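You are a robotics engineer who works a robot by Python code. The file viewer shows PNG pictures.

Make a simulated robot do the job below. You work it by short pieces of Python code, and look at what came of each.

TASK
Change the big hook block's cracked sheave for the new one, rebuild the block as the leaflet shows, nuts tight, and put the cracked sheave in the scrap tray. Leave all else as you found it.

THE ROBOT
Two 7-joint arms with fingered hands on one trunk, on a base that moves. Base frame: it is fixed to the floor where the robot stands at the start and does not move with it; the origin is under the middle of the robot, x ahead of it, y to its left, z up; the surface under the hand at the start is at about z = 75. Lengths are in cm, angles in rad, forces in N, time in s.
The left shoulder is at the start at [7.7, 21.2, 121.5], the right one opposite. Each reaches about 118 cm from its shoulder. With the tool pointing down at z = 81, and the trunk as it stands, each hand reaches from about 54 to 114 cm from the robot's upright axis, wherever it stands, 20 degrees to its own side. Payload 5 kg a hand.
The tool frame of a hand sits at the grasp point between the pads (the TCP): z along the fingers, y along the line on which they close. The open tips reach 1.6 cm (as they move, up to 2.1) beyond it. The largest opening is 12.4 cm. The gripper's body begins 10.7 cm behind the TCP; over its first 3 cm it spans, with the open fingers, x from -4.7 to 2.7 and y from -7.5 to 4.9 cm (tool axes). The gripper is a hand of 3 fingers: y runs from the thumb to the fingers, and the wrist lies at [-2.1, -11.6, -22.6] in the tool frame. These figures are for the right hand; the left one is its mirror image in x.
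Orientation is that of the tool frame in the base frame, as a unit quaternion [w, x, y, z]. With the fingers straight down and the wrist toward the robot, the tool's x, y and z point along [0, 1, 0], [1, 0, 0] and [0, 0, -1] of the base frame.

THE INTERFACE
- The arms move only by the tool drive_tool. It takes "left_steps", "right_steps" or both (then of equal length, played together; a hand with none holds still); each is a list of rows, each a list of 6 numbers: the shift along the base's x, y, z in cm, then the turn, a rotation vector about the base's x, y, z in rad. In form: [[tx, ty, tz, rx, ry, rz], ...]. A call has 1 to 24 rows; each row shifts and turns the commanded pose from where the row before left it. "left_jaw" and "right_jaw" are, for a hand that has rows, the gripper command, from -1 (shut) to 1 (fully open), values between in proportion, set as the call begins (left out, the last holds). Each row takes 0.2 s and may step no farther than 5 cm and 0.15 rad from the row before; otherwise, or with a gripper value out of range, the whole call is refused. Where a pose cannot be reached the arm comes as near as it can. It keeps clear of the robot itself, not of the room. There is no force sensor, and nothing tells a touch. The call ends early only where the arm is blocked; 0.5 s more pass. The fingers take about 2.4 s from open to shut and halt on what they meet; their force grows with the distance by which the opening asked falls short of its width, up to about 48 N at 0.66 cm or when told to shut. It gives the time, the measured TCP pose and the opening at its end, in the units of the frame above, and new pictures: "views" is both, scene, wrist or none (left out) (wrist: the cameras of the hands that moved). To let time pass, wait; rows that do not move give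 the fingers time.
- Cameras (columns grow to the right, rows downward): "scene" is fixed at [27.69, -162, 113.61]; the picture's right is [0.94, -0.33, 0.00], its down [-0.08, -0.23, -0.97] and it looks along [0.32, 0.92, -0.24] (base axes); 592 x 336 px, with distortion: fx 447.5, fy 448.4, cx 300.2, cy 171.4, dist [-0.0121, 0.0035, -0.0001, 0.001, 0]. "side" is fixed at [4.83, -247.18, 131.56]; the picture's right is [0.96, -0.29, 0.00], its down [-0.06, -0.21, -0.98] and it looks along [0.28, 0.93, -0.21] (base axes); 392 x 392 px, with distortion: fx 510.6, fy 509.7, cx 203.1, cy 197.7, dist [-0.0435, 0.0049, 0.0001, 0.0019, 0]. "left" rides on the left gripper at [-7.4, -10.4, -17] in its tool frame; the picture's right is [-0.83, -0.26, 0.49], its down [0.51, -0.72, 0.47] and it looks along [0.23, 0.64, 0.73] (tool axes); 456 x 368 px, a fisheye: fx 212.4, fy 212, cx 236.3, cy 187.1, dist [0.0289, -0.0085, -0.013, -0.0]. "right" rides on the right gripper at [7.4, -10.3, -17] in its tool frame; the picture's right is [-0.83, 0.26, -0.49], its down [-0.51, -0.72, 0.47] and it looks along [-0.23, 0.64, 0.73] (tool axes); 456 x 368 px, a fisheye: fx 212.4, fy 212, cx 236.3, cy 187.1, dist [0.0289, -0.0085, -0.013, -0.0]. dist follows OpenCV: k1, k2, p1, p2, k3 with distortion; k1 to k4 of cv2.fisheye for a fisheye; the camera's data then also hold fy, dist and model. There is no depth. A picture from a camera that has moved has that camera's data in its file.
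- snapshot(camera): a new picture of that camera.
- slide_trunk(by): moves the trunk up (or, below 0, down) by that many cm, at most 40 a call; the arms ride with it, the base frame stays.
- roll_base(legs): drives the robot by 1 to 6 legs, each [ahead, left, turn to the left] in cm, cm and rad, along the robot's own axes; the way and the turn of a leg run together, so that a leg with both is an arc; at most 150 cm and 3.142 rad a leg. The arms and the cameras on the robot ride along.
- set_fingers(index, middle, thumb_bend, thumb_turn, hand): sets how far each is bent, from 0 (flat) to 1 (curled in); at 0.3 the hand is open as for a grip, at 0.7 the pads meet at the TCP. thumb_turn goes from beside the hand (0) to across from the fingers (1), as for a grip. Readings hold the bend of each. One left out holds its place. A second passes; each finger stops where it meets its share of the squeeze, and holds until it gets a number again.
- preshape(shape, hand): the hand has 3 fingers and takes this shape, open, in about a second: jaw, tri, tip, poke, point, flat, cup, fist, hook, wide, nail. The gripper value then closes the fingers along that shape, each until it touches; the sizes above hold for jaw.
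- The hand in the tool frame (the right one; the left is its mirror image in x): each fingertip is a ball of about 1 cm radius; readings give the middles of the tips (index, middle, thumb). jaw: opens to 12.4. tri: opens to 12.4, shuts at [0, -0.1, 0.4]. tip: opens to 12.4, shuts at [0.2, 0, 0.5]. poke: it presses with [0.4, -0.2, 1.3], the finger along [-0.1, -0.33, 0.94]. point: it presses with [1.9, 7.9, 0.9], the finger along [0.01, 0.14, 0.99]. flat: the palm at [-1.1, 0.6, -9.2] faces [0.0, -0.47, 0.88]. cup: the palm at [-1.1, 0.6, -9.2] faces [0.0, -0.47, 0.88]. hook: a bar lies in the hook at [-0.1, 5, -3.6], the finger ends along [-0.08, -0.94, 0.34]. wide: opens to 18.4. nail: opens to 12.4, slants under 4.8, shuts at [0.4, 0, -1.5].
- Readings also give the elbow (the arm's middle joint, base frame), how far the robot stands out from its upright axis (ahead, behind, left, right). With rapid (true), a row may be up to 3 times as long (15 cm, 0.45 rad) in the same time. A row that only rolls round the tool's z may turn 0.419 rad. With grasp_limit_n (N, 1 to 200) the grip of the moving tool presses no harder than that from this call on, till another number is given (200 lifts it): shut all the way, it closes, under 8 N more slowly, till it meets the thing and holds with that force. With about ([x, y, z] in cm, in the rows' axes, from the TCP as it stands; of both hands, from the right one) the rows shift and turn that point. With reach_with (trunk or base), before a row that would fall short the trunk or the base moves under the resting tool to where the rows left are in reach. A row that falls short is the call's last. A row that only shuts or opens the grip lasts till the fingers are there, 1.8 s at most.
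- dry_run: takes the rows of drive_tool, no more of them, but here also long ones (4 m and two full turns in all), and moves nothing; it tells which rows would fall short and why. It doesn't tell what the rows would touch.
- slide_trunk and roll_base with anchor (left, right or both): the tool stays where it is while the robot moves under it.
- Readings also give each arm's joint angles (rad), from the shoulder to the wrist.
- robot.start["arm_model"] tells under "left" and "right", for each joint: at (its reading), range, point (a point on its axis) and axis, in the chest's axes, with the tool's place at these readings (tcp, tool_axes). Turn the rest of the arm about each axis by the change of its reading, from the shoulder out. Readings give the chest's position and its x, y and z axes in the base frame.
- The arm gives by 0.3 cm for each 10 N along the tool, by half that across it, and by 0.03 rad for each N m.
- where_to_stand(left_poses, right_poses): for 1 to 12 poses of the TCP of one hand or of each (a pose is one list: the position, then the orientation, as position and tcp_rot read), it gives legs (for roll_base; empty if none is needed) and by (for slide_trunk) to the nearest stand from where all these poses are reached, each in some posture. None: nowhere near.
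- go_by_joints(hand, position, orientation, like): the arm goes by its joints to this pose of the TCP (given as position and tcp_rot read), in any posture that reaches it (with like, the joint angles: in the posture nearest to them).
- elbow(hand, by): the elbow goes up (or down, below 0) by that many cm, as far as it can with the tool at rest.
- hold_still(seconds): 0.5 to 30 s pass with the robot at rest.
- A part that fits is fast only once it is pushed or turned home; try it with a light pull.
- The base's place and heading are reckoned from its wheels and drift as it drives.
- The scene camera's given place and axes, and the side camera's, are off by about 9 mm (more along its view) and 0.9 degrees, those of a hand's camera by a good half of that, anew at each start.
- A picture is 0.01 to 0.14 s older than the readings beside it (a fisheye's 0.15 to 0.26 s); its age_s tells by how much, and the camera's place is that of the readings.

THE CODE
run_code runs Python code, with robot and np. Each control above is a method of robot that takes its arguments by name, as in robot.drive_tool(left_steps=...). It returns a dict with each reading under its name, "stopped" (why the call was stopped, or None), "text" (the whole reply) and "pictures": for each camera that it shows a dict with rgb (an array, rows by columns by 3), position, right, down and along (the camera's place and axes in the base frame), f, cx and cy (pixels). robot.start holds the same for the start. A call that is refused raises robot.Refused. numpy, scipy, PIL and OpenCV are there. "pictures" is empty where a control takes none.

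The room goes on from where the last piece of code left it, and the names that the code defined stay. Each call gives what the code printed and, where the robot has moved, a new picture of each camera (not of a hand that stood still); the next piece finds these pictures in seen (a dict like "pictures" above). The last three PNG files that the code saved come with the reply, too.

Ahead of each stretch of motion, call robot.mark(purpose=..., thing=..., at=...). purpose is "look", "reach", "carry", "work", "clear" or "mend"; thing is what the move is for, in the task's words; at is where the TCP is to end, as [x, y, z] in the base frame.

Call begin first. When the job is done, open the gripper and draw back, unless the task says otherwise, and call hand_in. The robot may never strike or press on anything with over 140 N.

Request:
begin()

```text
The code runs in /workdir/runs/start0.
t: 0.0
left_position: [71.03, -2.57, 90.73]
left_tcp_rot: [-0.001, 0.707, 0.707, -0.001]
left_grip_width: 12.36
left_shape: jaw
left_bend: [0.3, 0.3, 0.3, 0.97]
left_fingertips: [[-0.9, 7.11, 0.43], [1.64, 7.15, 0.46], [-0.01, -7.18, 0.12]]
left_joint angles: [1.154, 0.159, -0.646, 1.974, 0.134, -1.876, 0.693]
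left_elbow: [38.5, 26.67, 85.27]
right_position: [44.14, -53.46, 89.34]
right_tcp_rot: [0.0, 0.708, 0.707, 0.001]
right_grip_width: 12.37
right_shape: jaw
right_bend: [0.3, 0.3, 0.3, 0.97]
right_fingertips: [[0.91, 7.09, 0.41], [-1.64, 7.07, 0.43], [-0.05, -7.17, 0.28]]
right_joint angles: [0.716, 2.162, -0.949, 2.318, 0.412, -0.234, 1.501]
right_elbow: [4.81, -62.65, 145.71]
trunk travel left (down, up): [-41.0, 15.4]
robot x, y, heading: [0.13, 0.43, -0.001]
stands out: [80.6, 26.8, 34.9, 70.9]
chest position: [5.99, 0.0, 122.44]
chest axes: [[0.8742, 0.0, -0.4855], [0.0, 1.0, 0.0], [0.4855, 0.0, 0.8742]]
at 0 s; pictures: scene, right, left, side
```

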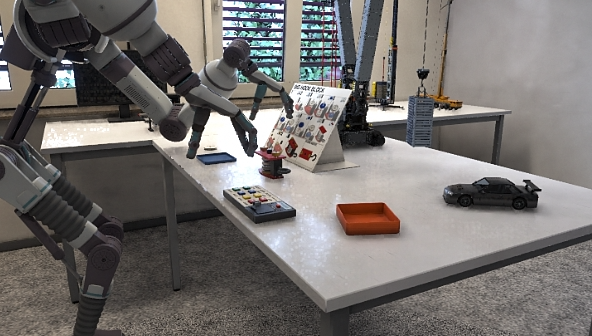

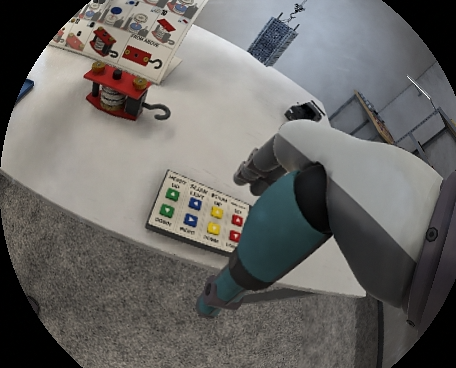

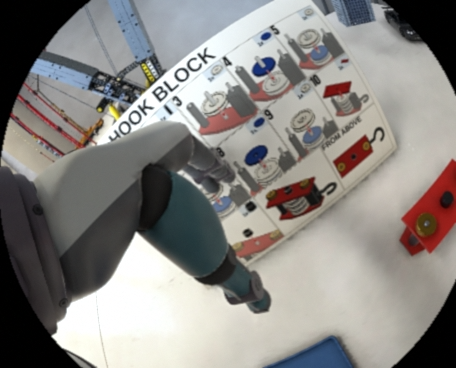

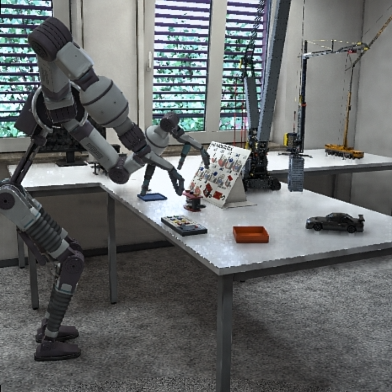

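```python
import cv2, json
from PIL import Image
print(robot.start.keys())
P=robot.start['pictures']
for k,v in P.items():
    print(k,{a:(b if a!='rgb' else b.shape) for a,b in v.items()})
print(robot.start['arm_model'])
def crop(pic,box,s,name):
    im=Image.fromarray(np.asarray(pic['rgb']).astype(np.uint8)).crop(box)
    im=im.resize((int(im.width*s),int(im.height*s)),Image.LANCZOS); im.save(name)
crop(P['scene'],(170,70,420,245),5,'a.png')
crop(P['left'],(150,0,456,300),4,'b.png')
crop(P['right'],(0,0,230,170),5,'c.png')
```

```text
dict_keys(['stopped', 'text', 't', 'left_position', 'left_tcp_rot', 'left_grip_width', 'left_shape', 'left_bend', 'left_fingertips', 'left_joint angles', 'left_elbow', 'right_position', 'right_tcp_rot', 'right_grip_width', 'right_shape', 'right_bend', 'right_fingertips', 'right_joint angles', 'right_elbow', 'trunk travel left (down, up)', 'robot x, y, heading', 'stands out', 'chest position', 'chest axes', 'pictures', 'arm_model'])
scene {'position': array([  27.69, -162.  ,  113.61]), 'right': array([ 0.9446, -0.3283,  0.    ]), 'down': array([-0.0783, -0.2253, -0.9711]), 'along': array([ 0.3188,  0.9173, -0.2385]), 'f': 447.5, 'cx': 300.2, 'cy': 171.4, 'fy': 448.4, 'dist': array([-0.0121,  0.0035, -0.0001,  0.001 ,  0.    ]), 'model': 'radial', 'age_s': 0.104, 'rgb': (336, 592, 3)}
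right {'position': array([ 33.81, -46.02, 106.47]), 'right': array([ 0.2621, -0.8297,  0.4929]), 'down': array([-0.7201, -0.5081, -0.4725]), 'along': array([ 0.6424, -0.2311, -0.7307]), 'f': 212.4, 'cx': 236.3, 'cy': 187.1, 'fy': 212.0, 'dist': array([ 0.0289, -0.0085, -0.013 , -0.    ]), 'model': 'fisheye', 'age_s': 0.208, 'rgb': (368, 456, 3)}
left {'position': array([ 60.75, -10.21, 107.8 ]), 'right': array([-0.2609, -0.8303, -0.4925]), 'down': array([-0.722 ,  0.5065, -0.4714]), 'along': array([ 0.6408,  0.2326, -0.7315]), 'f': 212.4, 'cx': 236.3, 'cy': 187.1, 'fy': 212.0, 'dist': array([ 0.0289, -0.0085, -0.013 , -0.    ]), 'model': 'fisheye', 'age_s': 0.219, 'rgb': (368, 456, 3)}
side {'position': array([   4.83, -247.18,  131.56]), 'right': array([ 0.9568, -0.2906,  0.    ]), 'down': array([-0.0623, -0.2052, -0.9767]), 'along': array([ 0.2839,  0.9346, -0.2145]), 'f': 510.6, 'cx': 203.1, 'cy': 197.7, 'fy': 509.7, 'dist': array([-0.0435,  0.0049,  0.0001,  0.0019,  0.    ]), 'model': 'radial', 'age_s': 0.105, 'rgb': (392, 392, 3)}
{'left': {'at': [1.15349, 0.1597, -0.64647, 1.97362, 0.13387, -1.87571, 0.69324], 'range': [[-1.15192, 2.96706], [-0.40143, 2.56563], [-2.56563, 2.56563], [0.03491, 2.51327], [-2.86234, 2.86234], [-2.00713, 2.00713], [-3.00197, 3.00197]], 'point': [[2.0, 12.79, 0.0], [2.0, 21.17, 0.0], [14.95, 23.45, -5.74], [46.65, 26.64, -16.66], [50.56, 17.72, -5.82], [51.29, -0.58, 17.98], [56.31, -0.58, 15.75]], 'axis': [[0.0, -1.0, 0.0], [0.4054, 0.0, 0.9142], [-0.9025, -0.159, 0.4002], [-0.1281, -0.7881, -0.6021], [-0.0244, 0.6094, -0.7925], [-0.2593, -0.7694, -0.5837], [-0.9136, -0.0005, 0.4065]], 'slides': [False, False, False, False, False, False, False], 'tcp': [72.35, -2.7, 3.88], 'tool_axes': [[-0.0006, 1.0, -0.0001], [0.8745, 0.0006, 0.485],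 [0.485, 0.0002, -0.8745]]}, 'right': {'at': [0.71558, 2.16194, -0.94894, 2.3178, 0.41225, -0.23475, 1.50133], 'range': [[-1.15192, 2.96706], [-0.40143, 2.56563], [-2.56563, 2.56563], [0.03491, 2.51327], [-2.86234, 2.86234], [-2.00713, 2.00713], [-3.00197, 3.00197]], 'point': [[2.0, -12.8, 0.0], [2.0, -21.17, 0.0], [-3.25, -33.09, 6.04], [-12.32, -62.52, 19.66], [1.53, -62.54, 15.1], [28.43, -55.58, 3.72], [33.46, -55.58, 1.49]], 'axis': [[0.0, -1.0, 0.0], [-0.7547, 0.0, -0.656], [-0.3656, -0.8304, 0.4206], [0.2961, 0.3246, 0.8983], [0.8959, 0.2318, -0.3791], [0.404, -0.0699, 0.9121], [0.9143, -0.0002, -0.405]], 'slides': [False, False, False, False, False, False, False], 'tcp': [49.52, -53.45, -10.35], 'tool_axes': [[0.0003, 1.0, 0.0003], [0.8737, -0.0005, 0.4865], [0.4865, 0.0001, -0.8737]]}}
at 0 s; pictures: a.png, b.png, c.png
```

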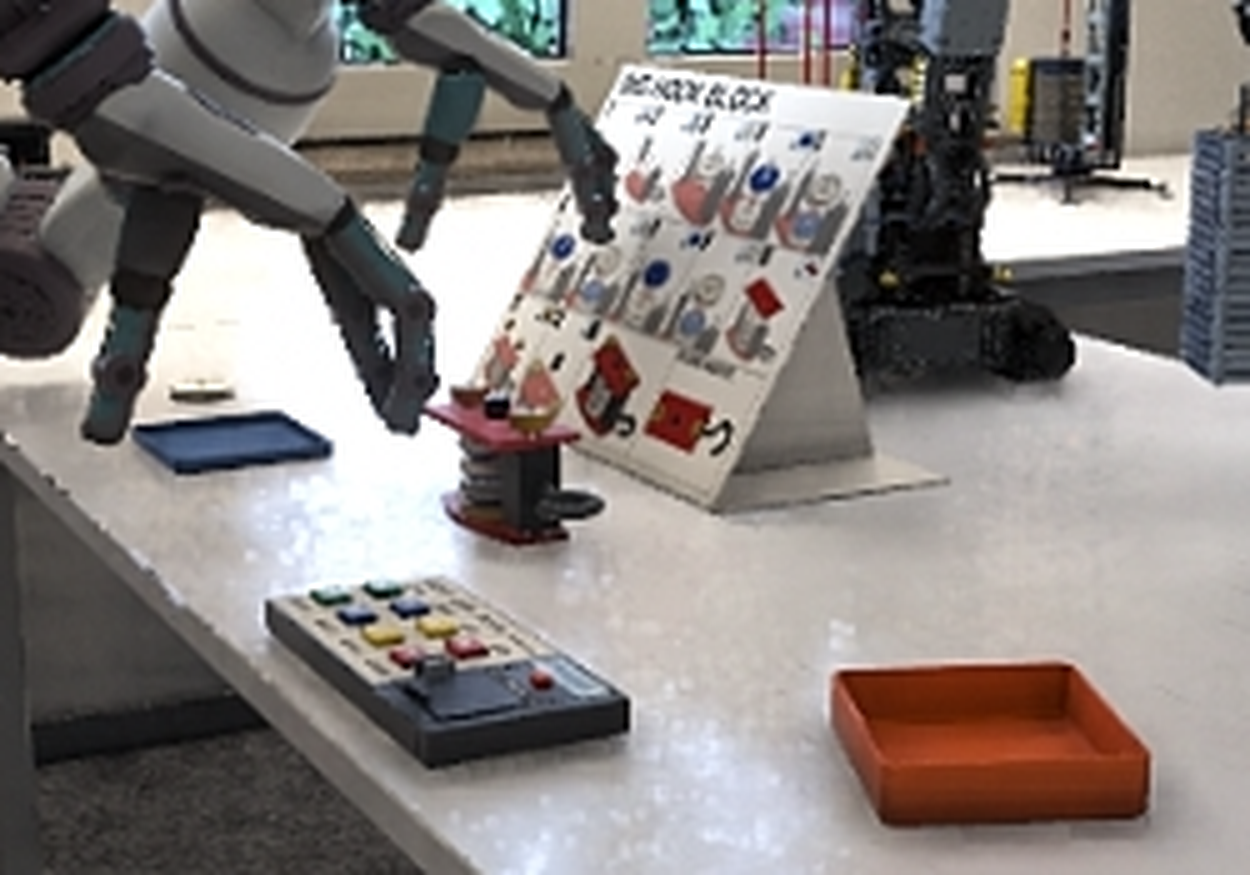

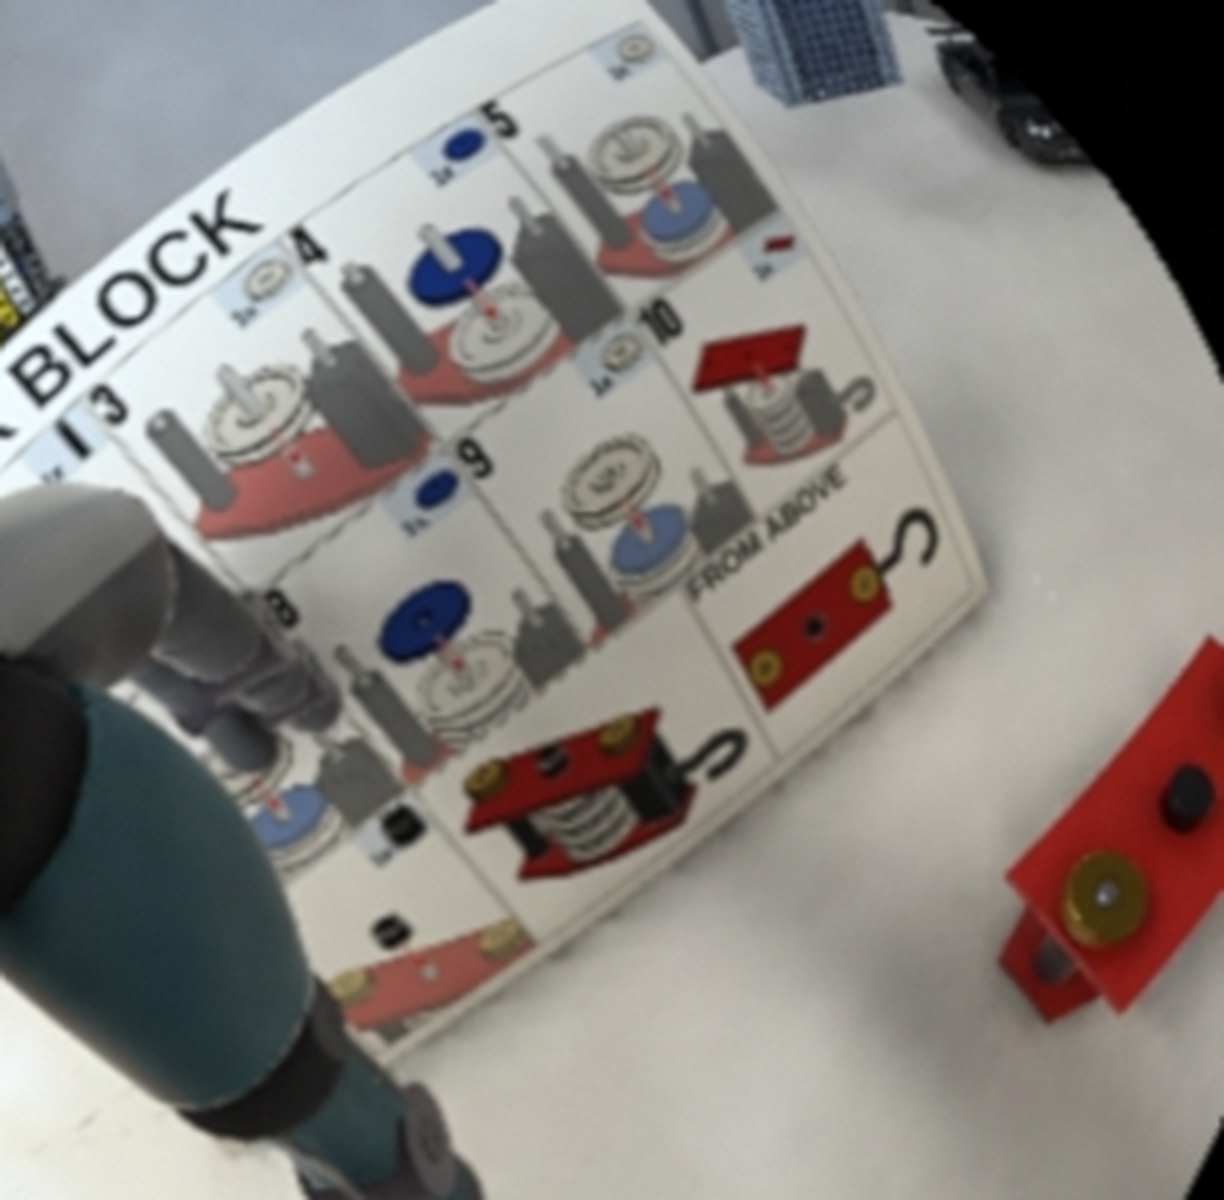

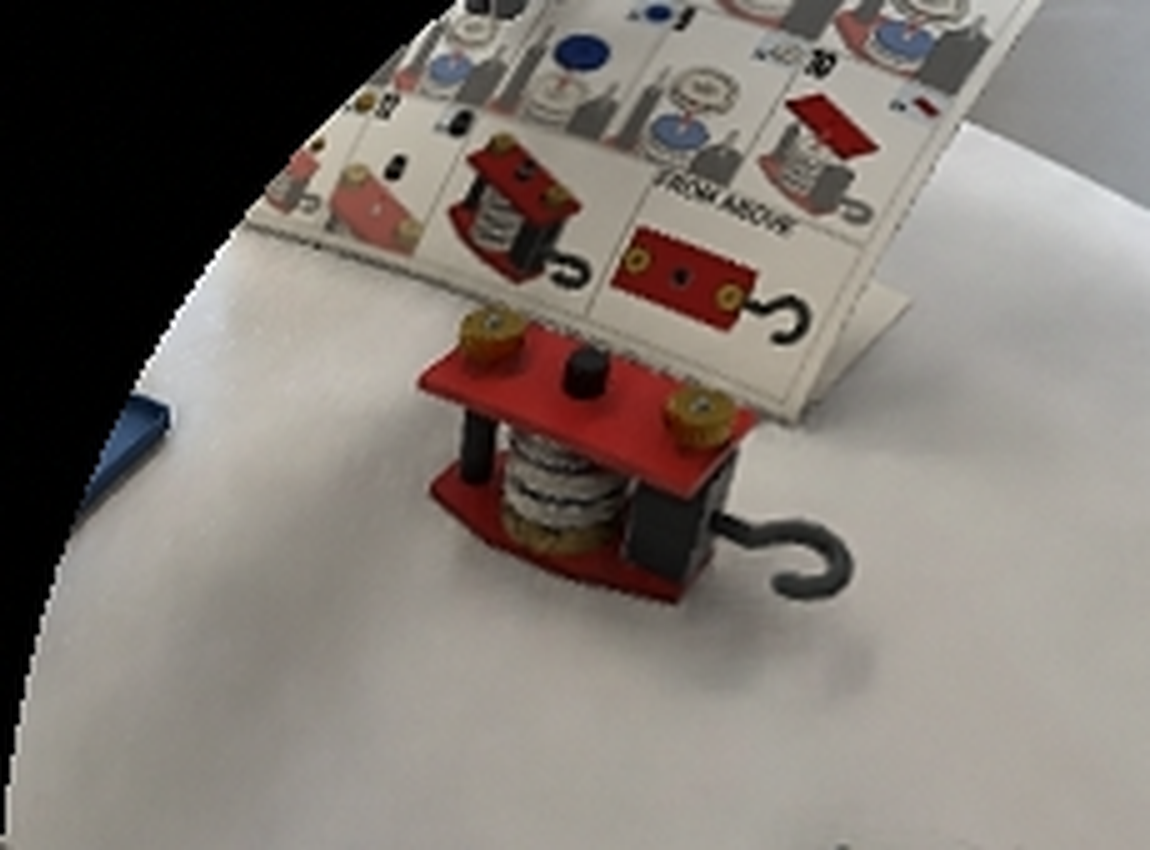

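```python
from scipy.spatial.transform import Rotation as Rot
def camR(p): 
    M=np.array([p['right'],p['down'],p['along']],float); u,s,vt=np.linalg.svd(M); return u@vt
def proj(p,X):
    X=np.asarray(X,float); sh=X.shape[:-1]; X=X.reshape(-1,3)
    c=(X-np.asarray(p['position']))@camR(p).T
    d=np.asarray(p['dist'],float)
    if p['model']=='fisheye':
        r=np.hypot(c[:,0],c[:,1]); th=np.arctan2(r,c[:,2])
        td=th*(1+d[0]*th**2+d[1]*th**4+d[2]*th**6+d[3]*th**8)
        s=td/np.maximum(r,1e-9); x=c[:,0]*s; y=c[:,1]*s
        x=np.where(th>1.35,1e3,x)
    else:
        a=c[:,0]/c[:,2]; b=c[:,1]/c[:,2]; r2=a*a+b*b
        k=1+d[0]*r2+d[1]*r2**2+d[4]*r2**3
        x=a*k+2*d[2]*a*b+d[3]*(r2+2*a*a); y=b*k+d[2]*(r2+2*b*b)+2*d[3]*a*b
    return np.stack([p['f']*x+p['cx'],p['fy']*y+p['cy']],-1).reshape(sh+(2,))
def ray(p,uv):
    x=(uv[0]-p['cx'])/p['f']; y=(uv[1]-p['cy'])/p['fy']; d=np.asarray(p['dist'],float)
    if p['model']=='fisheye':
        td=np.hypot(x,y); th=td
        for i in range(30): th=td/(1+d[0]*th**2+d[1]*th**4+d[2]*th**6+d[3]*th**8)
        v=np.array([x/td*np.sin(th),y/td*np.sin(th),np.cos(th)])
    else:
        a,b=x,y
        for i in range(20):
            r2=a*a+b*b;k=1+d[0]*r2+d[1]*r2**2+d[4]*r2**3
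            a,b=(x-2*d[2]*a*b-d[3]*(r2+2*a*a))/k,(y-d[2]*(r2+2*b*b)-2*d[3]*a*b)/k
        v=np.array([a,b,1.]);v/=np.linalg.norm(v)
    return camR(p).T@v
def onz(p,uv,z):
    r=ray(p,uv);o=np.asarray(p['position']);return o+r*(z-o[2])/r[2]
def tri(*obs):
    A=np.zeros((3,3));b=np.zeros(3)
    for p,uv in obs:
        r=ray(p,uv);M=np.eye(3)-np.outer(r,r);A+=M;b+=M@np.asarray(p['position'])
    X=np.linalg.solve(A,b)
    return X.round(2),[ (proj(p,X)-uv).round(1).tolist() for p,uv in obs]
def avg(cam,n=6):
    ims=[]
    for i in range(n):
        r=robot.snapshot(camera=cam); p=r['pictures'][cam]; ims.append(np.asarray(p['rgb']).astype(np.float32))
    p=dict(p); p['rgb']=np.mean(ims,0); return p
def warp(p,X):
    uv=proj(p,X).astype(np.float32)
    return np.clip(cv2.remap(np.asarray(p['rgb']).astype(np.float32),uv[...,0],uv[...,1],cv2.INTER_CUBIC),0,255).astype(np.uint8)
def top(p,x0,x1,y0,y1,z,s=20,grid=5,name=None,gamma=1):
    # up = +x, left=+y
    H=int((x1-x0)*s);W=int((y1-y0)*s)
    xs=x1-(np.arange(H))/s; ys=y1-(np.arange(W))/s
    X=np.stack(np.broadcast_arrays(xs[:,None],ys[None,:],z),-1)
    im=warp(p,X)
    if gamma!=1: im=(255*(im/255.)**gamma).astype(np.uint8)
    im=np.ascontiguousarray(im)
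    if grid:
        for x in np.arange(np.ceil(x0/grid)*grid,x1,grid):
            r=int(round((x1-x)*s)); cv2.putText(im,'%g'%x,(2,r-2),0,0.45,(255,0,255),1)
            for y in np.arange(np.ceil(y0/grid)*grid,y1,grid):
                c=int(round((y1-y)*s)); cv2.drawMarker(im,(c,r),(0,255,255),0,7,1)
        for y in np.arange(np.ceil(y0/grid)*grid,y1,grid):
            c=int(round((y1-y)*s)); cv2.putText(im,'%g'%y,(c-8,12),0,0.45,(255,0,255),1)
    if name: Image.fromarray(im).save(name)
    return im
def zoom(p,box,s,name=None,pts=None,gamma=1,tick=10):
    x0,y0,x1,y1=box
    W=int((x1-x0)*s);H=int((y1-y0)*s)
    u,v=np.meshgrid(x0+np.arange(W)/s,y0+np.arange(H)/s)
    im=np.clip(cv2.remap(np.asarray(p['rgb']).astype(np.float32),u.astype(np.float32),v.astype(np.float32),cv2.INTER_CUBIC),0,255)
    im=np.ascontiguousarray((255*(im/255.)**gamma).astype(np.uint8))
    for x in range(int(np.ceil(x0/tick)*tick),int(x1),tick):
        cv2.line(im,(int((x-x0)*s),0),(int((x-x0)*s),6),(255,0,255),1);cv2.putText(im,str(x),(int((x-x0)*s)-12,18),0,0.4,(255,0,255),1)
    for y in range(int(np.ceil(y0/tick)*tick),int(y1),tick):
        cv2.line(im,(0,int((y-y0)*s)),(6,int((y-y0)*s)),(255,0,255),1);cv2.putText(im,str(y),(8,int((y-y0)*s)+4),0,0.4,(255,0,255),1)
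    if pts is not None:
        for q in proj(p,np.asarray(pts).reshape(-1,3)):
            cv2.circle(im,(int(round((q[0]-x0)*s)),int(round((q[1]-y0)*s))),1,(0,255,0),-1)
    if name: Image.fromarray(im).save(name)
    return im
S0={c:avg(c,6) for c in ['scene','side','left','right']}
zoom(S0['right'],(70,50,180,130),11,'a.png',gamma=0.8)
zoom(S0['scene'],(185,130,305,190),10,'b.png')
zoom(S0['left'],(380,150,456,265),10,'c.png',gamma=0.8)
```

```text
at 0 s; pictures: a.png, b.png, c.png
```

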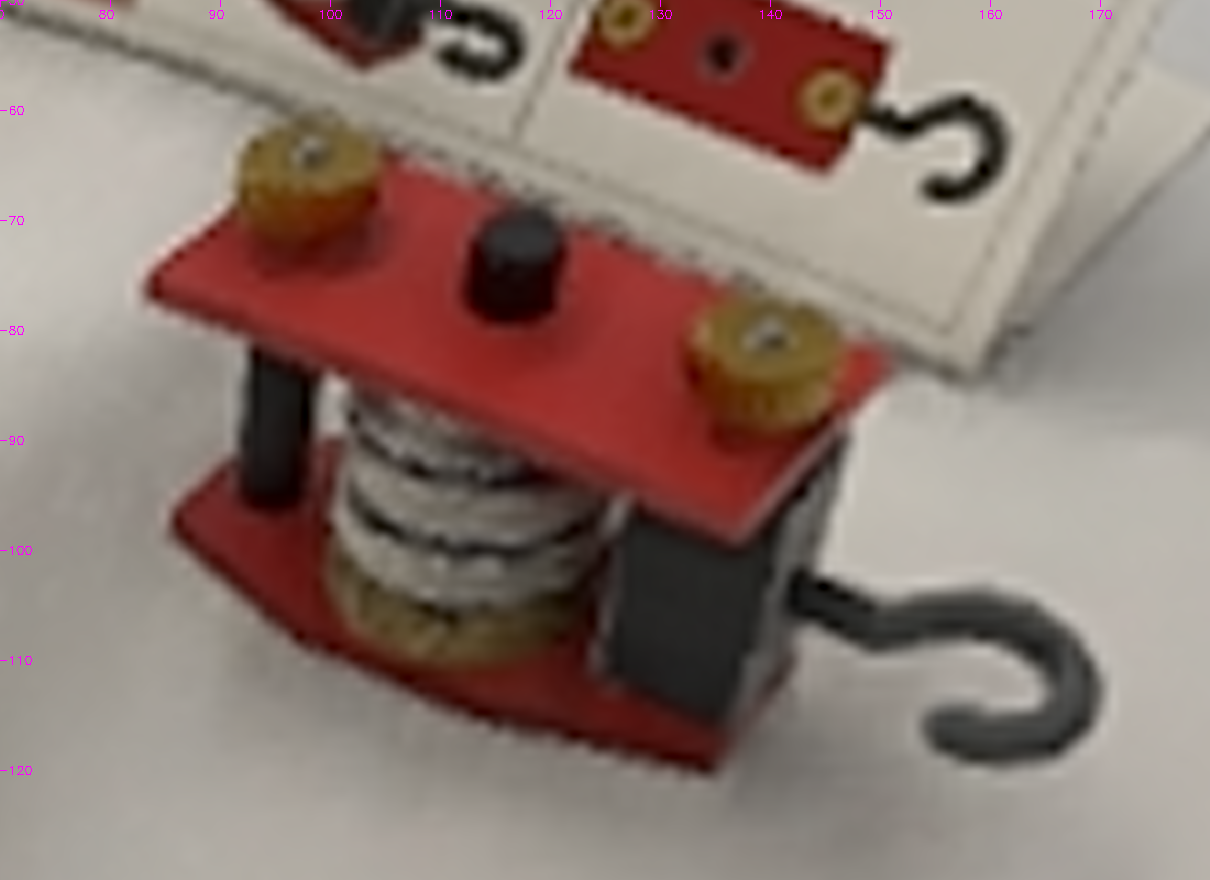

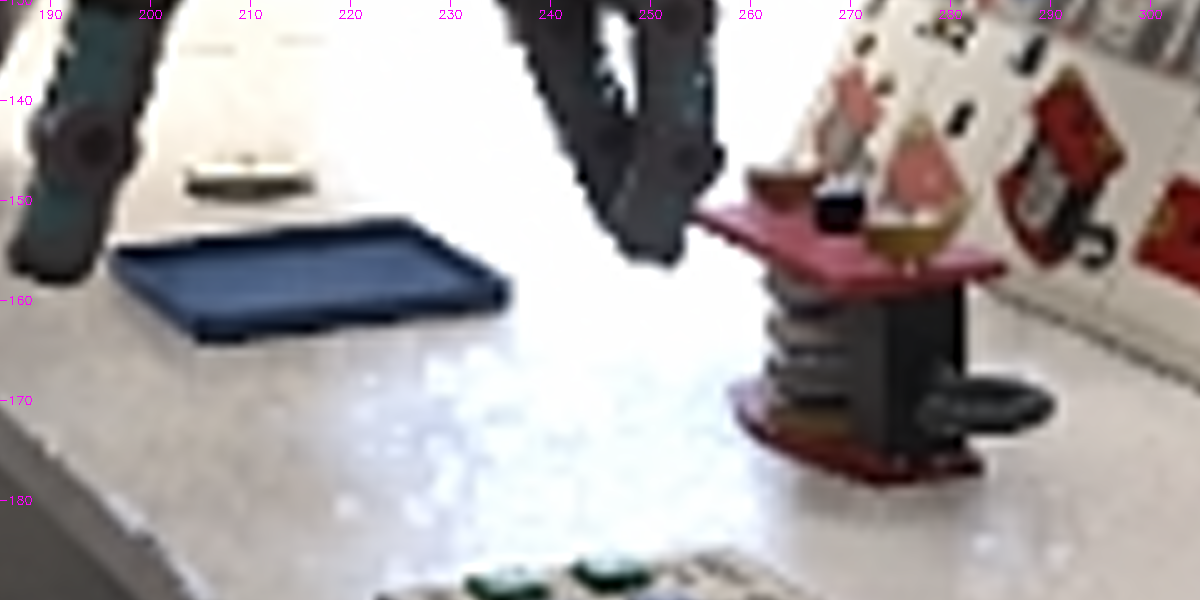

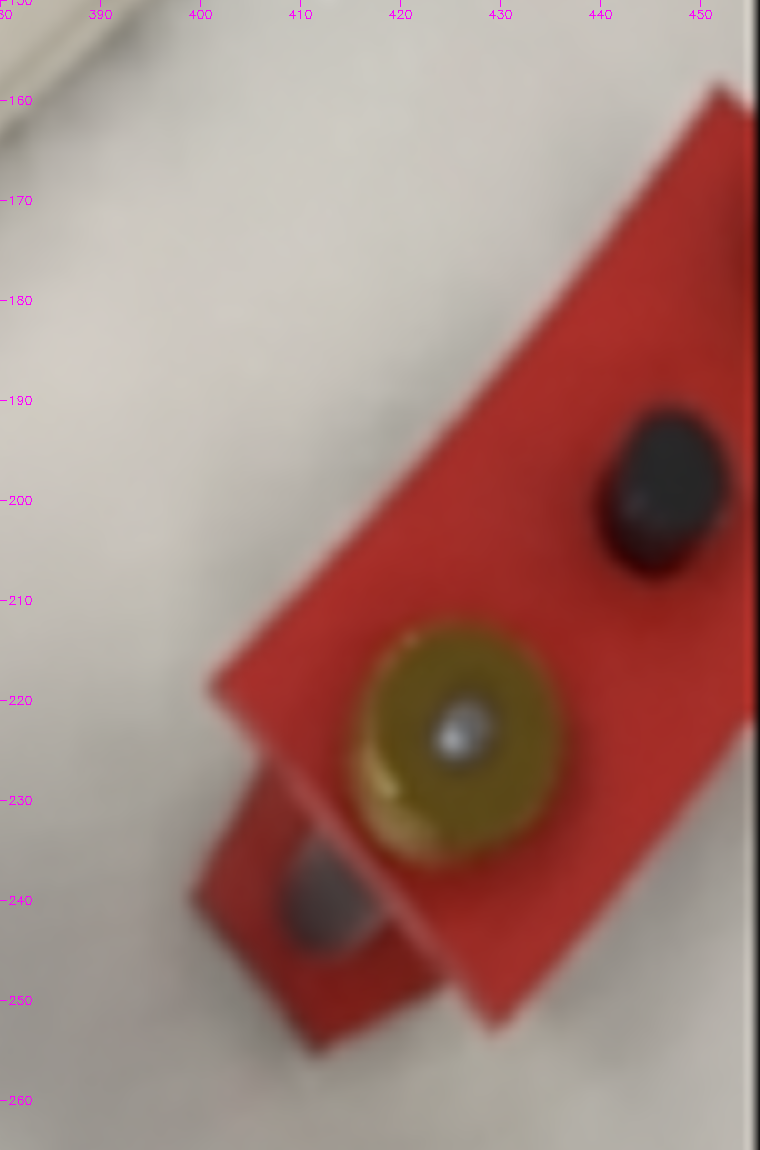

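```python
L,R,C,D=S0['left'],S0['right'],S0['scene'],S0['side']
print('nutL stud',tri((L,(426.2,223)),(R,(98.4,63.8))), tri((L,(426.2,223)),(R,(98.4,63.8)),(C,(263.7,146.3))))
print('cap top',tri((L,(447,197.5)),(R,(117.5,71.5))))
print('plate near-left',tri((L,(429.5,253.5)),(R,(83.2,75.8))))
print('bottom near-left',tri((L,(411.7,255.7)),(R,(85.5,97.5))))
print('nutR stud',tri((C,(276.3,150.5)),(R,(140,80.5))))
for n,uv in dict(nr=(137,97.5),fr=(151.2,82.3),nl=(83.2,75.8)).items(): print(n,onz(R,uv,82.3))
for n,uv in dict(fl=(400.6,218.5),fr=(452,158),nl=(429.5,253.5)).items(): print(n,onz(L,uv,82.3))
a=top(C,40,120,-100,40,75,s=8,grid=10,name='a.png')
b=top(L,40,100,-40,40,75,s=12,grid=10,name='b.png')
c=top(R,35,110,-90,10,75,s=11,grid=10,name='c.png')
```

```text
nutL stud (array([ 62.59, -20.85,  83.84]), [[-0.4, 7.0], [3.8, -1.5]]) (array([ 62.96, -20.71,  85.11]), [[0.0, 1.2], [5.6, -8.1], [-3.1, 4.1]])
cap top (array([ 63.29, -25.24,  83.79]), [[-0.2, 6.2], [3.5, -1.6]])
plate near-left (array([ 59.57, -19.98,  82.12]), [[-0.7, 6.7], [3.7, -1.2]])
bottom near-left (array([ 60.78, -19.83,  76.02]), [[-0.6, 5.9], [3.6, -1.2]])
nutR stud (array([ 64.57, -29.81,  85.13]), [[-3.5, 4.8], [5.7, -8.8]])
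nr [ 60.64850827 -31.56297422  82.3       ]
fr [ 66.4310957  -30.65268329  82.3       ]
nl [ 58.62356151 -19.92510952  82.3       ]
fl [ 65.74868025 -19.61197144  82.3       ]
fr [ 67.54041058 -31.96264519  82.3       ]
nl [ 60.16075585 -20.39277811  82.3       ]
at 0 s; pictures: a.png, b.png, c.png
```

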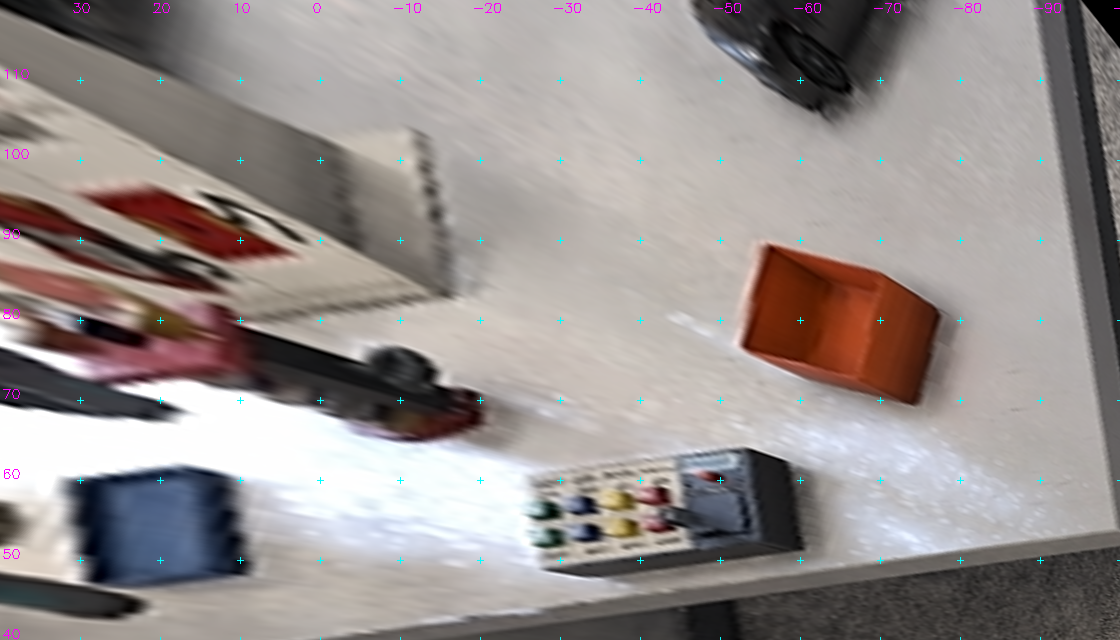

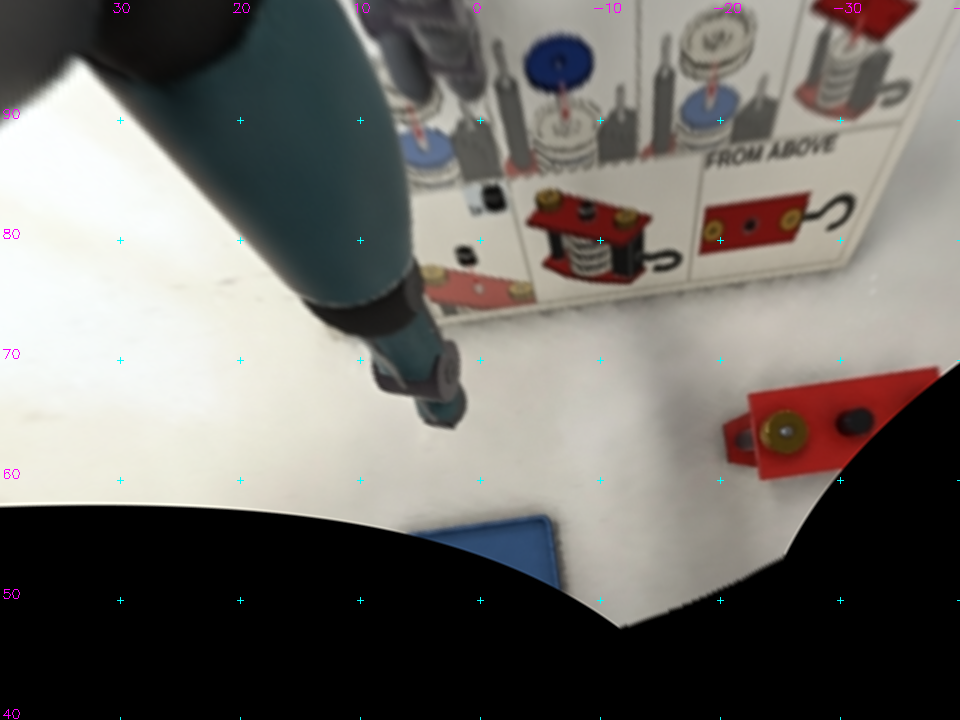

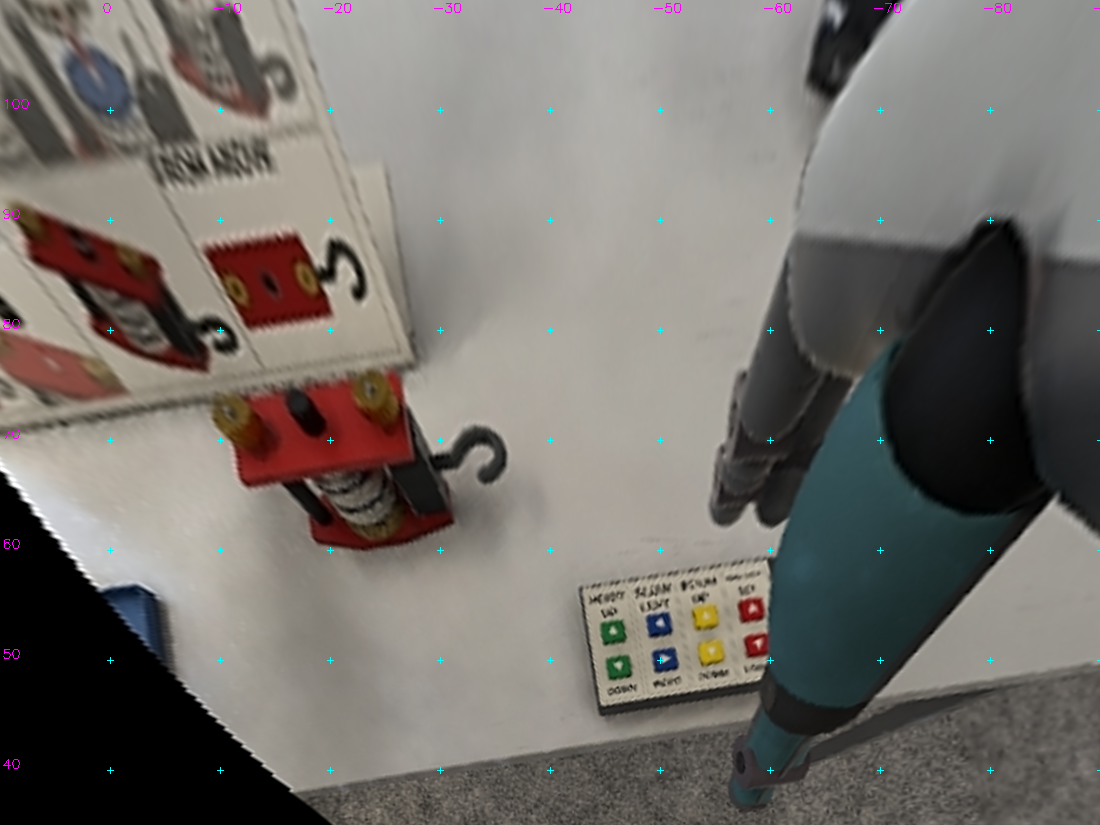

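```python
zoom(C,(255,80,360,178),11,'a.png',gamma=0.9)
def virt(p,target,fov_cm,up=(0,0,1),W=1100,H=900,name=None,gamma=1,pts=None):
    o=np.asarray(p['position']);t=np.asarray(target,float);a=t-o;d=np.linalg.norm(a);a/=d
    r=np.cross(a,up);r/=np.linalg.norm(r);dn=np.cross(a,r)
    s=fov_cm/W
    u,v=np.meshgrid((np.arange(W)-W/2)*s,(np.arange(H)-H/2)*s)
    im=warp(p,t+u[...,None]*r+v[...,None]*dn)
    im=np.ascontiguousarray((255*(im/255.)**gamma).astype(np.uint8))
    if pts is not None:
        for X in np.asarray(pts,float).reshape(-1,3):
            w=X-o;w=w*d/(w@a)
            cv2.circle(im,(int(round(w@r/s+W/2)),int(round(w@dn/s+H/2))),1,(0,255,0),-1)
    if name: Image.fromarray(im).save(name)
    return im
virt(L,(82,-13,86),42,name='b.png',W=1300,H=1000)
zoom(D,(130,130,280,250),8,'c.png')
```

```text
at 0 s; pictures: a.png, b.png, c.png
```

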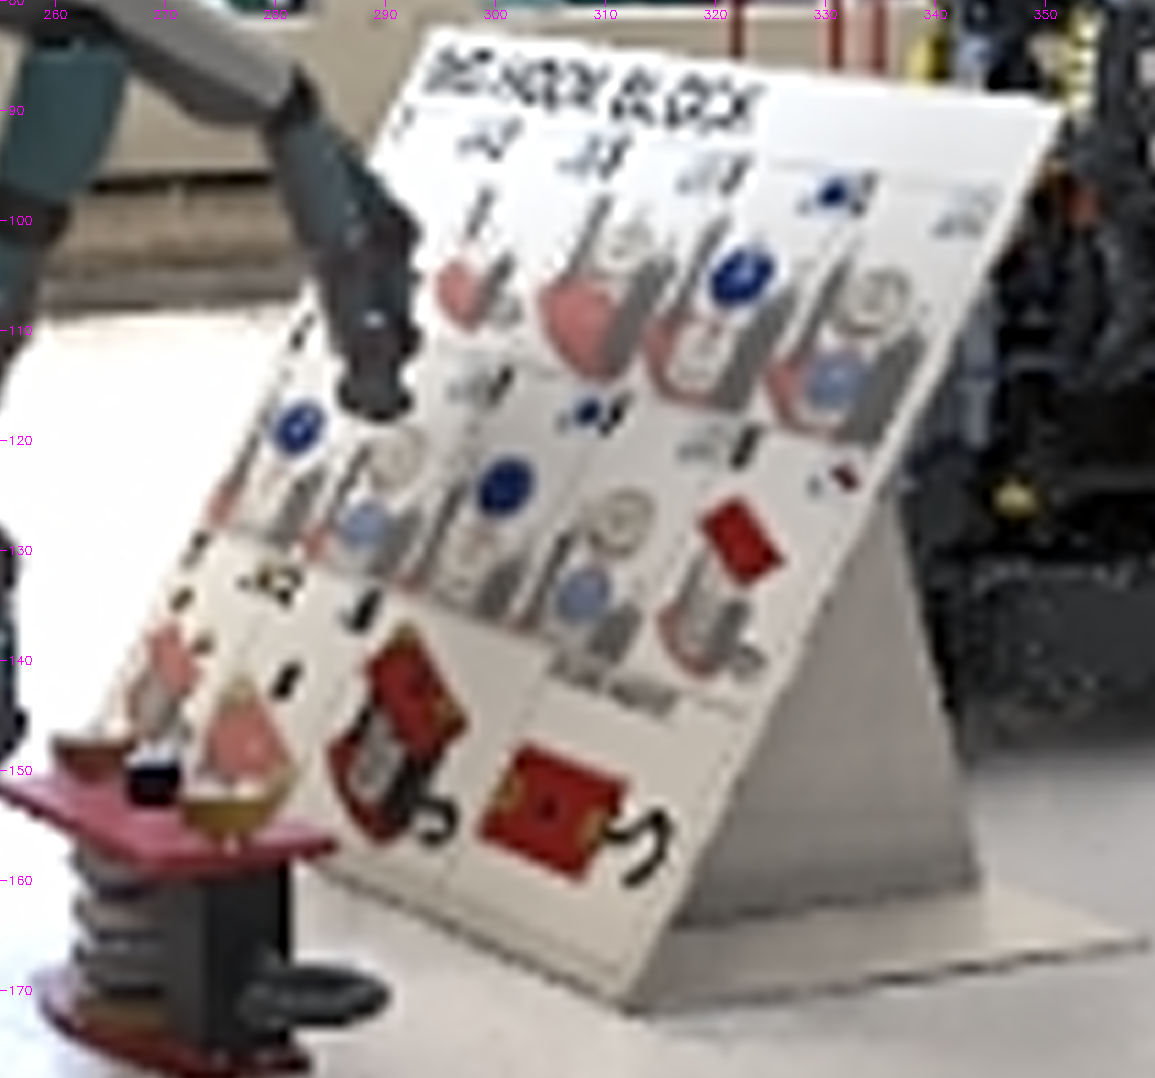

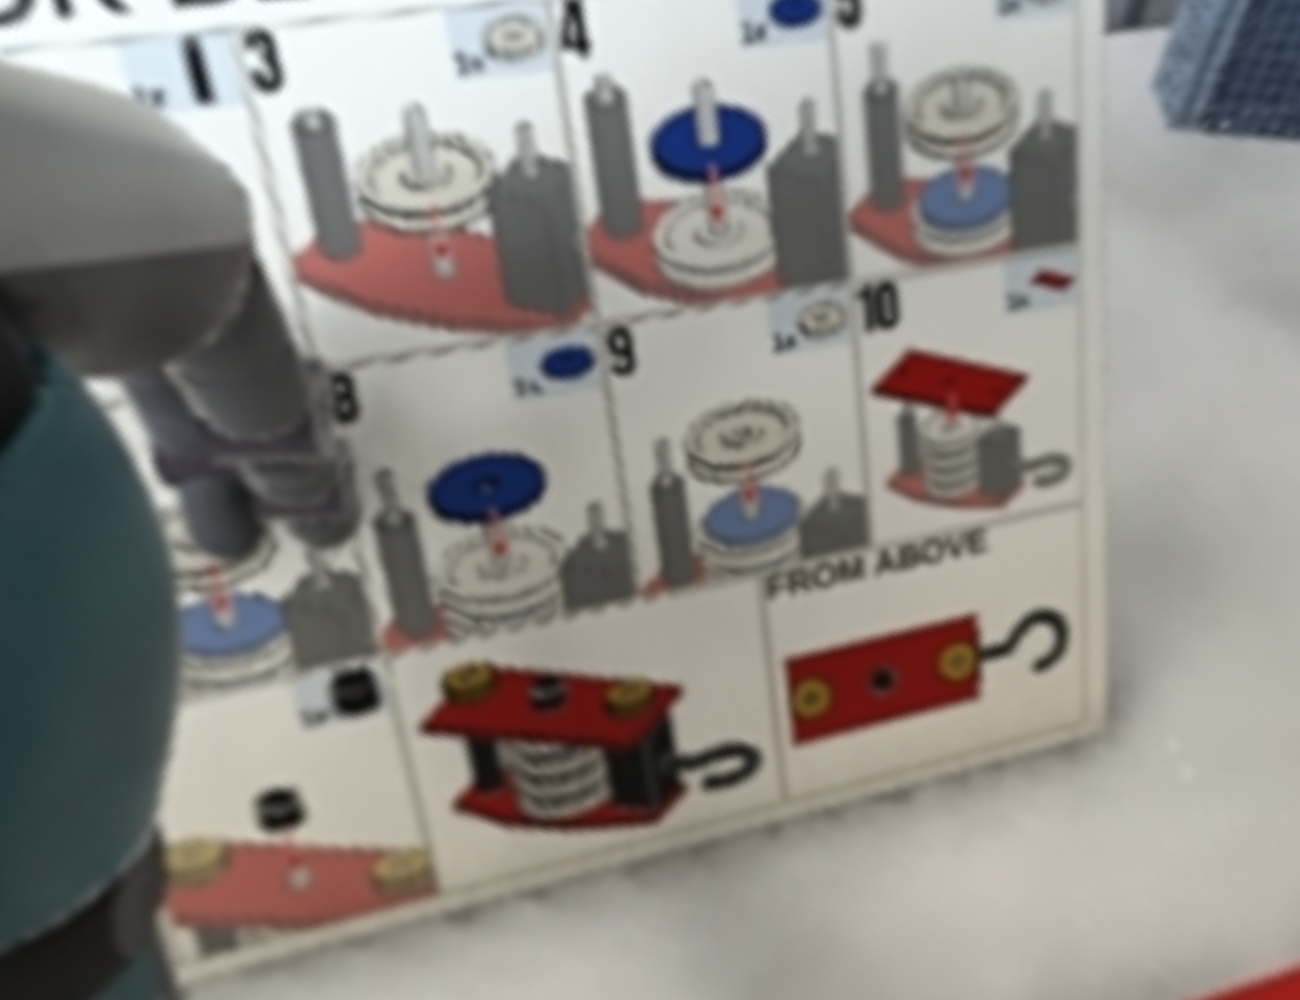

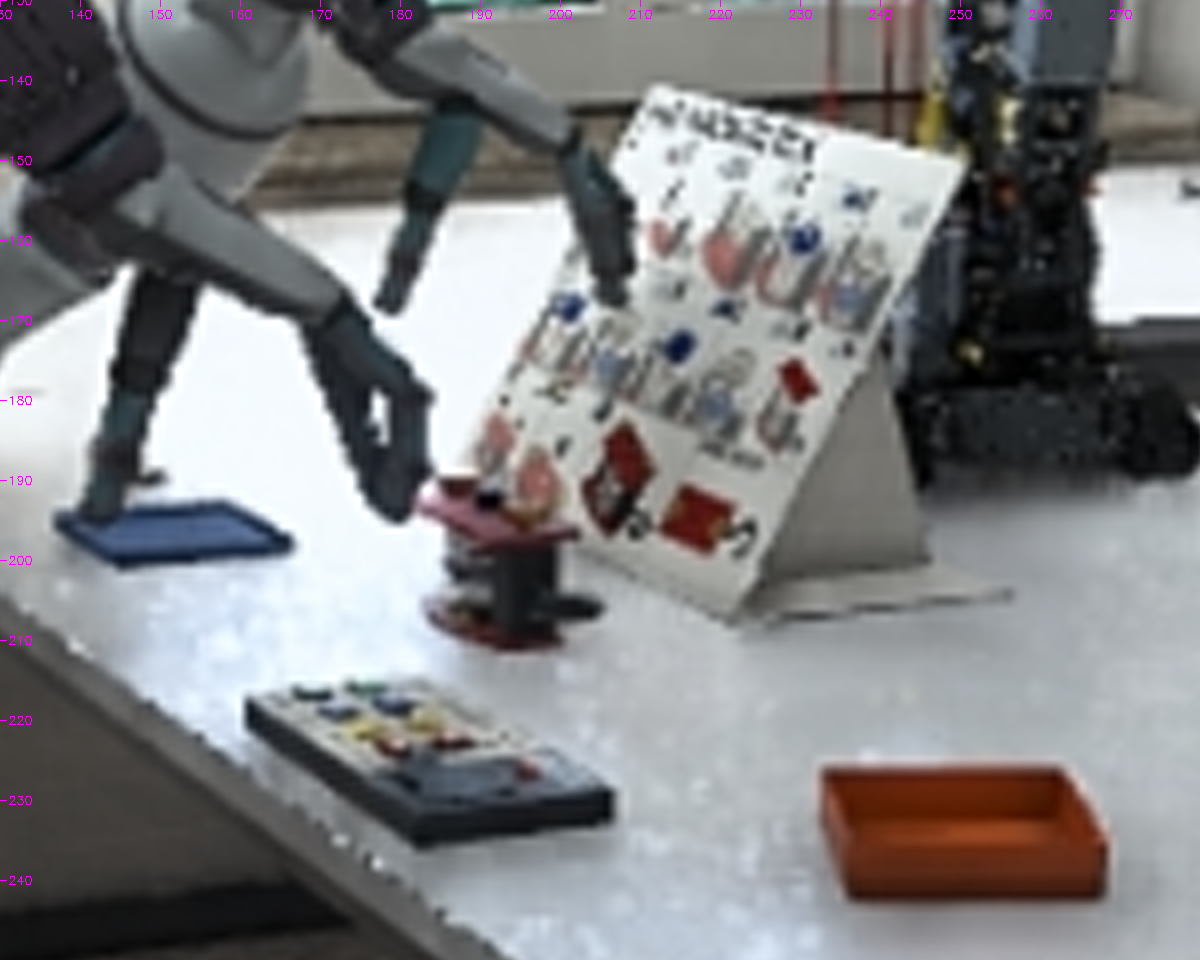

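```python
AM=robot.start['arm_model']
def q2R(q): return Rot.from_quat([q[1],q[2],q[3],q[0]]).as_matrix()
def R2q(M): q=Rot.from_matrix(M).as_quat(); return [float(q[3]),float(q[0]),float(q[1]),float(q[2])]
def rv(v): return Rot.from_rotvec(v).as_matrix()
def Rz(d): return rv([0,0,np.radians(d)])
DOWN=np.array([[0,1,0],[1,0,0],[0,0,-1.]]).T
def fk(h,q,st,full=False):
    m=AM[h];Rm=np.eye(3);t=np.zeros(3);pts=[];axs=[]
    for i in range(7):
        a=Rm@np.array(m['axis'][i]);a/=np.linalg.norm(a);p=Rm@np.array(m['point'][i])+t
        pts.append(p);axs.append(a)
        Q=rv(a*(q[i]-m['at'][i]));Rm=Q@Rm;t=Q@(t-p)+p
    Cx=np.array(st['chest axes']).T;cp=np.array(st['chest position'])
    pos=Cx@(Rm@np.array(m['tcp'])+t)+cp;Rt=Cx@Rm@np.array(m['tool_axes']).T
    if full: return pos,Rt,np.array(pts)@Cx.T+cp,np.array(axs)@Cx.T
    return pos,Rt
from scipy.optimize import least_squares
def ik(h,pos,Rt,q0,st,w=0.02):
    rg=np.array(AM[h]['range']);q0=np.clip(q0,rg[:,0]+0.051,rg[:,1]-0.051)
    def f(q):
        p,Rr=fk(h,q,st);return np.r_[p-pos,20*Rot.from_matrix(Rr@Rt.T).as_rotvec(),w*(q-q0)]
    s=least_squares(f,q0,bounds=(rg[:,0]+0.05,rg[:,1]-0.05));return s.x,np.linalg.norm(s.fun[:6])
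ST=robot.start
print(fk('left',ST['left_joint angles'],ST,True)[2].round(1))
print(fk('right',ST['right_joint angles'],ST,True)[2].round(1))
q0,e=ik('left',np.array([63.3,-25,83.5]),DOWN,np.array(ST['left_joint angles']),ST);print(q0.round(2),e)
for sgn in (1,-1):
    q=q0.copy()
    for a in range(0,sgn*200,sgn*20):
        q,e=ik('left',np.array([63.3,-25,83.5]),Rz(a)@DOWN,q,ST,w=0.2)
        print(a,q.round(2),round(e,2),fk('left',q,ST,True)[2][3].round(0))
        if e>1:break
for sgn in (1,-1):
    rows=[[63.3-71,-25+2.6,-3,0,0,0]]+[[0,0,0,0,0,sgn*0.262]]*14
    print(robot.dry_run(left_steps=rows)['text'])
```

```text
[[  7.7  12.8 121.5]
 [  7.7  21.2 121.5]
 [ 16.3  23.4 110.2]
 [ 38.7  26.6  85.2]
 [ 47.4  17.7  92.8]
 [ 59.5  -0.6 113.3]
 [ 62.9  -0.6 108.9]]
[[  7.7 -12.8 121.5]
 [  7.7 -21.2 121.5]
 [  6.1 -33.1 129.3]
 [  4.8 -62.5 145.6]
 [ 14.7 -62.5 134.9]
 [ 32.6 -55.6 111.9]
 [ 36.  -55.6 107.5]]
[ 1.1  -0.13 -0.95  1.76 -0.12 -1.84  0.92] 1.2205937248272993e-05
0 [ 1.1  -0.13 -0.95  1.76 -0.12 -1.84  0.92] 0.0 [36. 12. 84.]
20 [ 1.01 -0.28 -0.87  1.67 -0.43 -1.96  1.04] 0.0 [32.  5. 83.]
40 [ 0.93 -0.35 -0.82  1.64 -0.63 -1.96  1.23] 2.6 [28.  2. 82.]
0 [ 1.1  -0.13 -0.95  1.76 -0.12 -1.84  0.92] 0.0 [36. 12. 84.]
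-20 [ 1.13 -0.05 -0.94  1.81  0.1  -1.68  0.67] 0.0 [37. 16. 84.]
-40 [ 1.16  0.01 -0.92  1.81  0.35 -1.55  0.39] 0.0 [39. 19. 85.]
-60 [ 1.21  0.05 -0.9   1.76  0.61 -1.45  0.07] 0.0 [40. 21. 86.]
-80 [ 1.26  0.06 -0.89  1.67  0.87 -1.44 -0.29] 0.0 [42. 21. 88.]
-100 [ 1.31  0.03 -0.88  1.55  1.09 -1.5  -0.65] 0.0 [44. 20. 90.]
-120 [ 1.37 -0.02 -0.89  1.4   1.26 -1.62 -0.99] 0.0 [46. 18. 92.]
-140 [ 1.44 -0.07 -0.93  1.26  1.36 -1.76 -1.31] 0.0 [47. 15. 95.]
-160 [ 1.51 -0.14 -0.99  1.12  1.42 -1.91 -1.62] 0.0 [48. 12. 98.]
-180 [ 1.65 -0.17 -1.21  1.    1.59 -1.96 -1.93] 0.0 [ 51.  10. 103.]
left hand would fall short: row 8, 9, 10, 11, 12, 13, 14, 15 (row 8: joint 2, 7 at its end (1 is at the shoulder); short by 0.1 cm and 0.122 rad; another posture of the arm reaches the last pose; with reach_with the robot looks for a place from which the rows are in reach)
left fingertips at the last pose, as now bent (base frame): [[56.8, -27.9, 87.3], [58.0, -30.1, 87.2], [69.6, -21.5, 87.5]]
every row is in reach
left fingertips at the last pose, as now bent (base frame): [[57.7, -20.8, 87.3], [56.4, -22.9, 87.2], [69.6, -28.7, 87.5]]
at 0 s; pictures: scene, side
```

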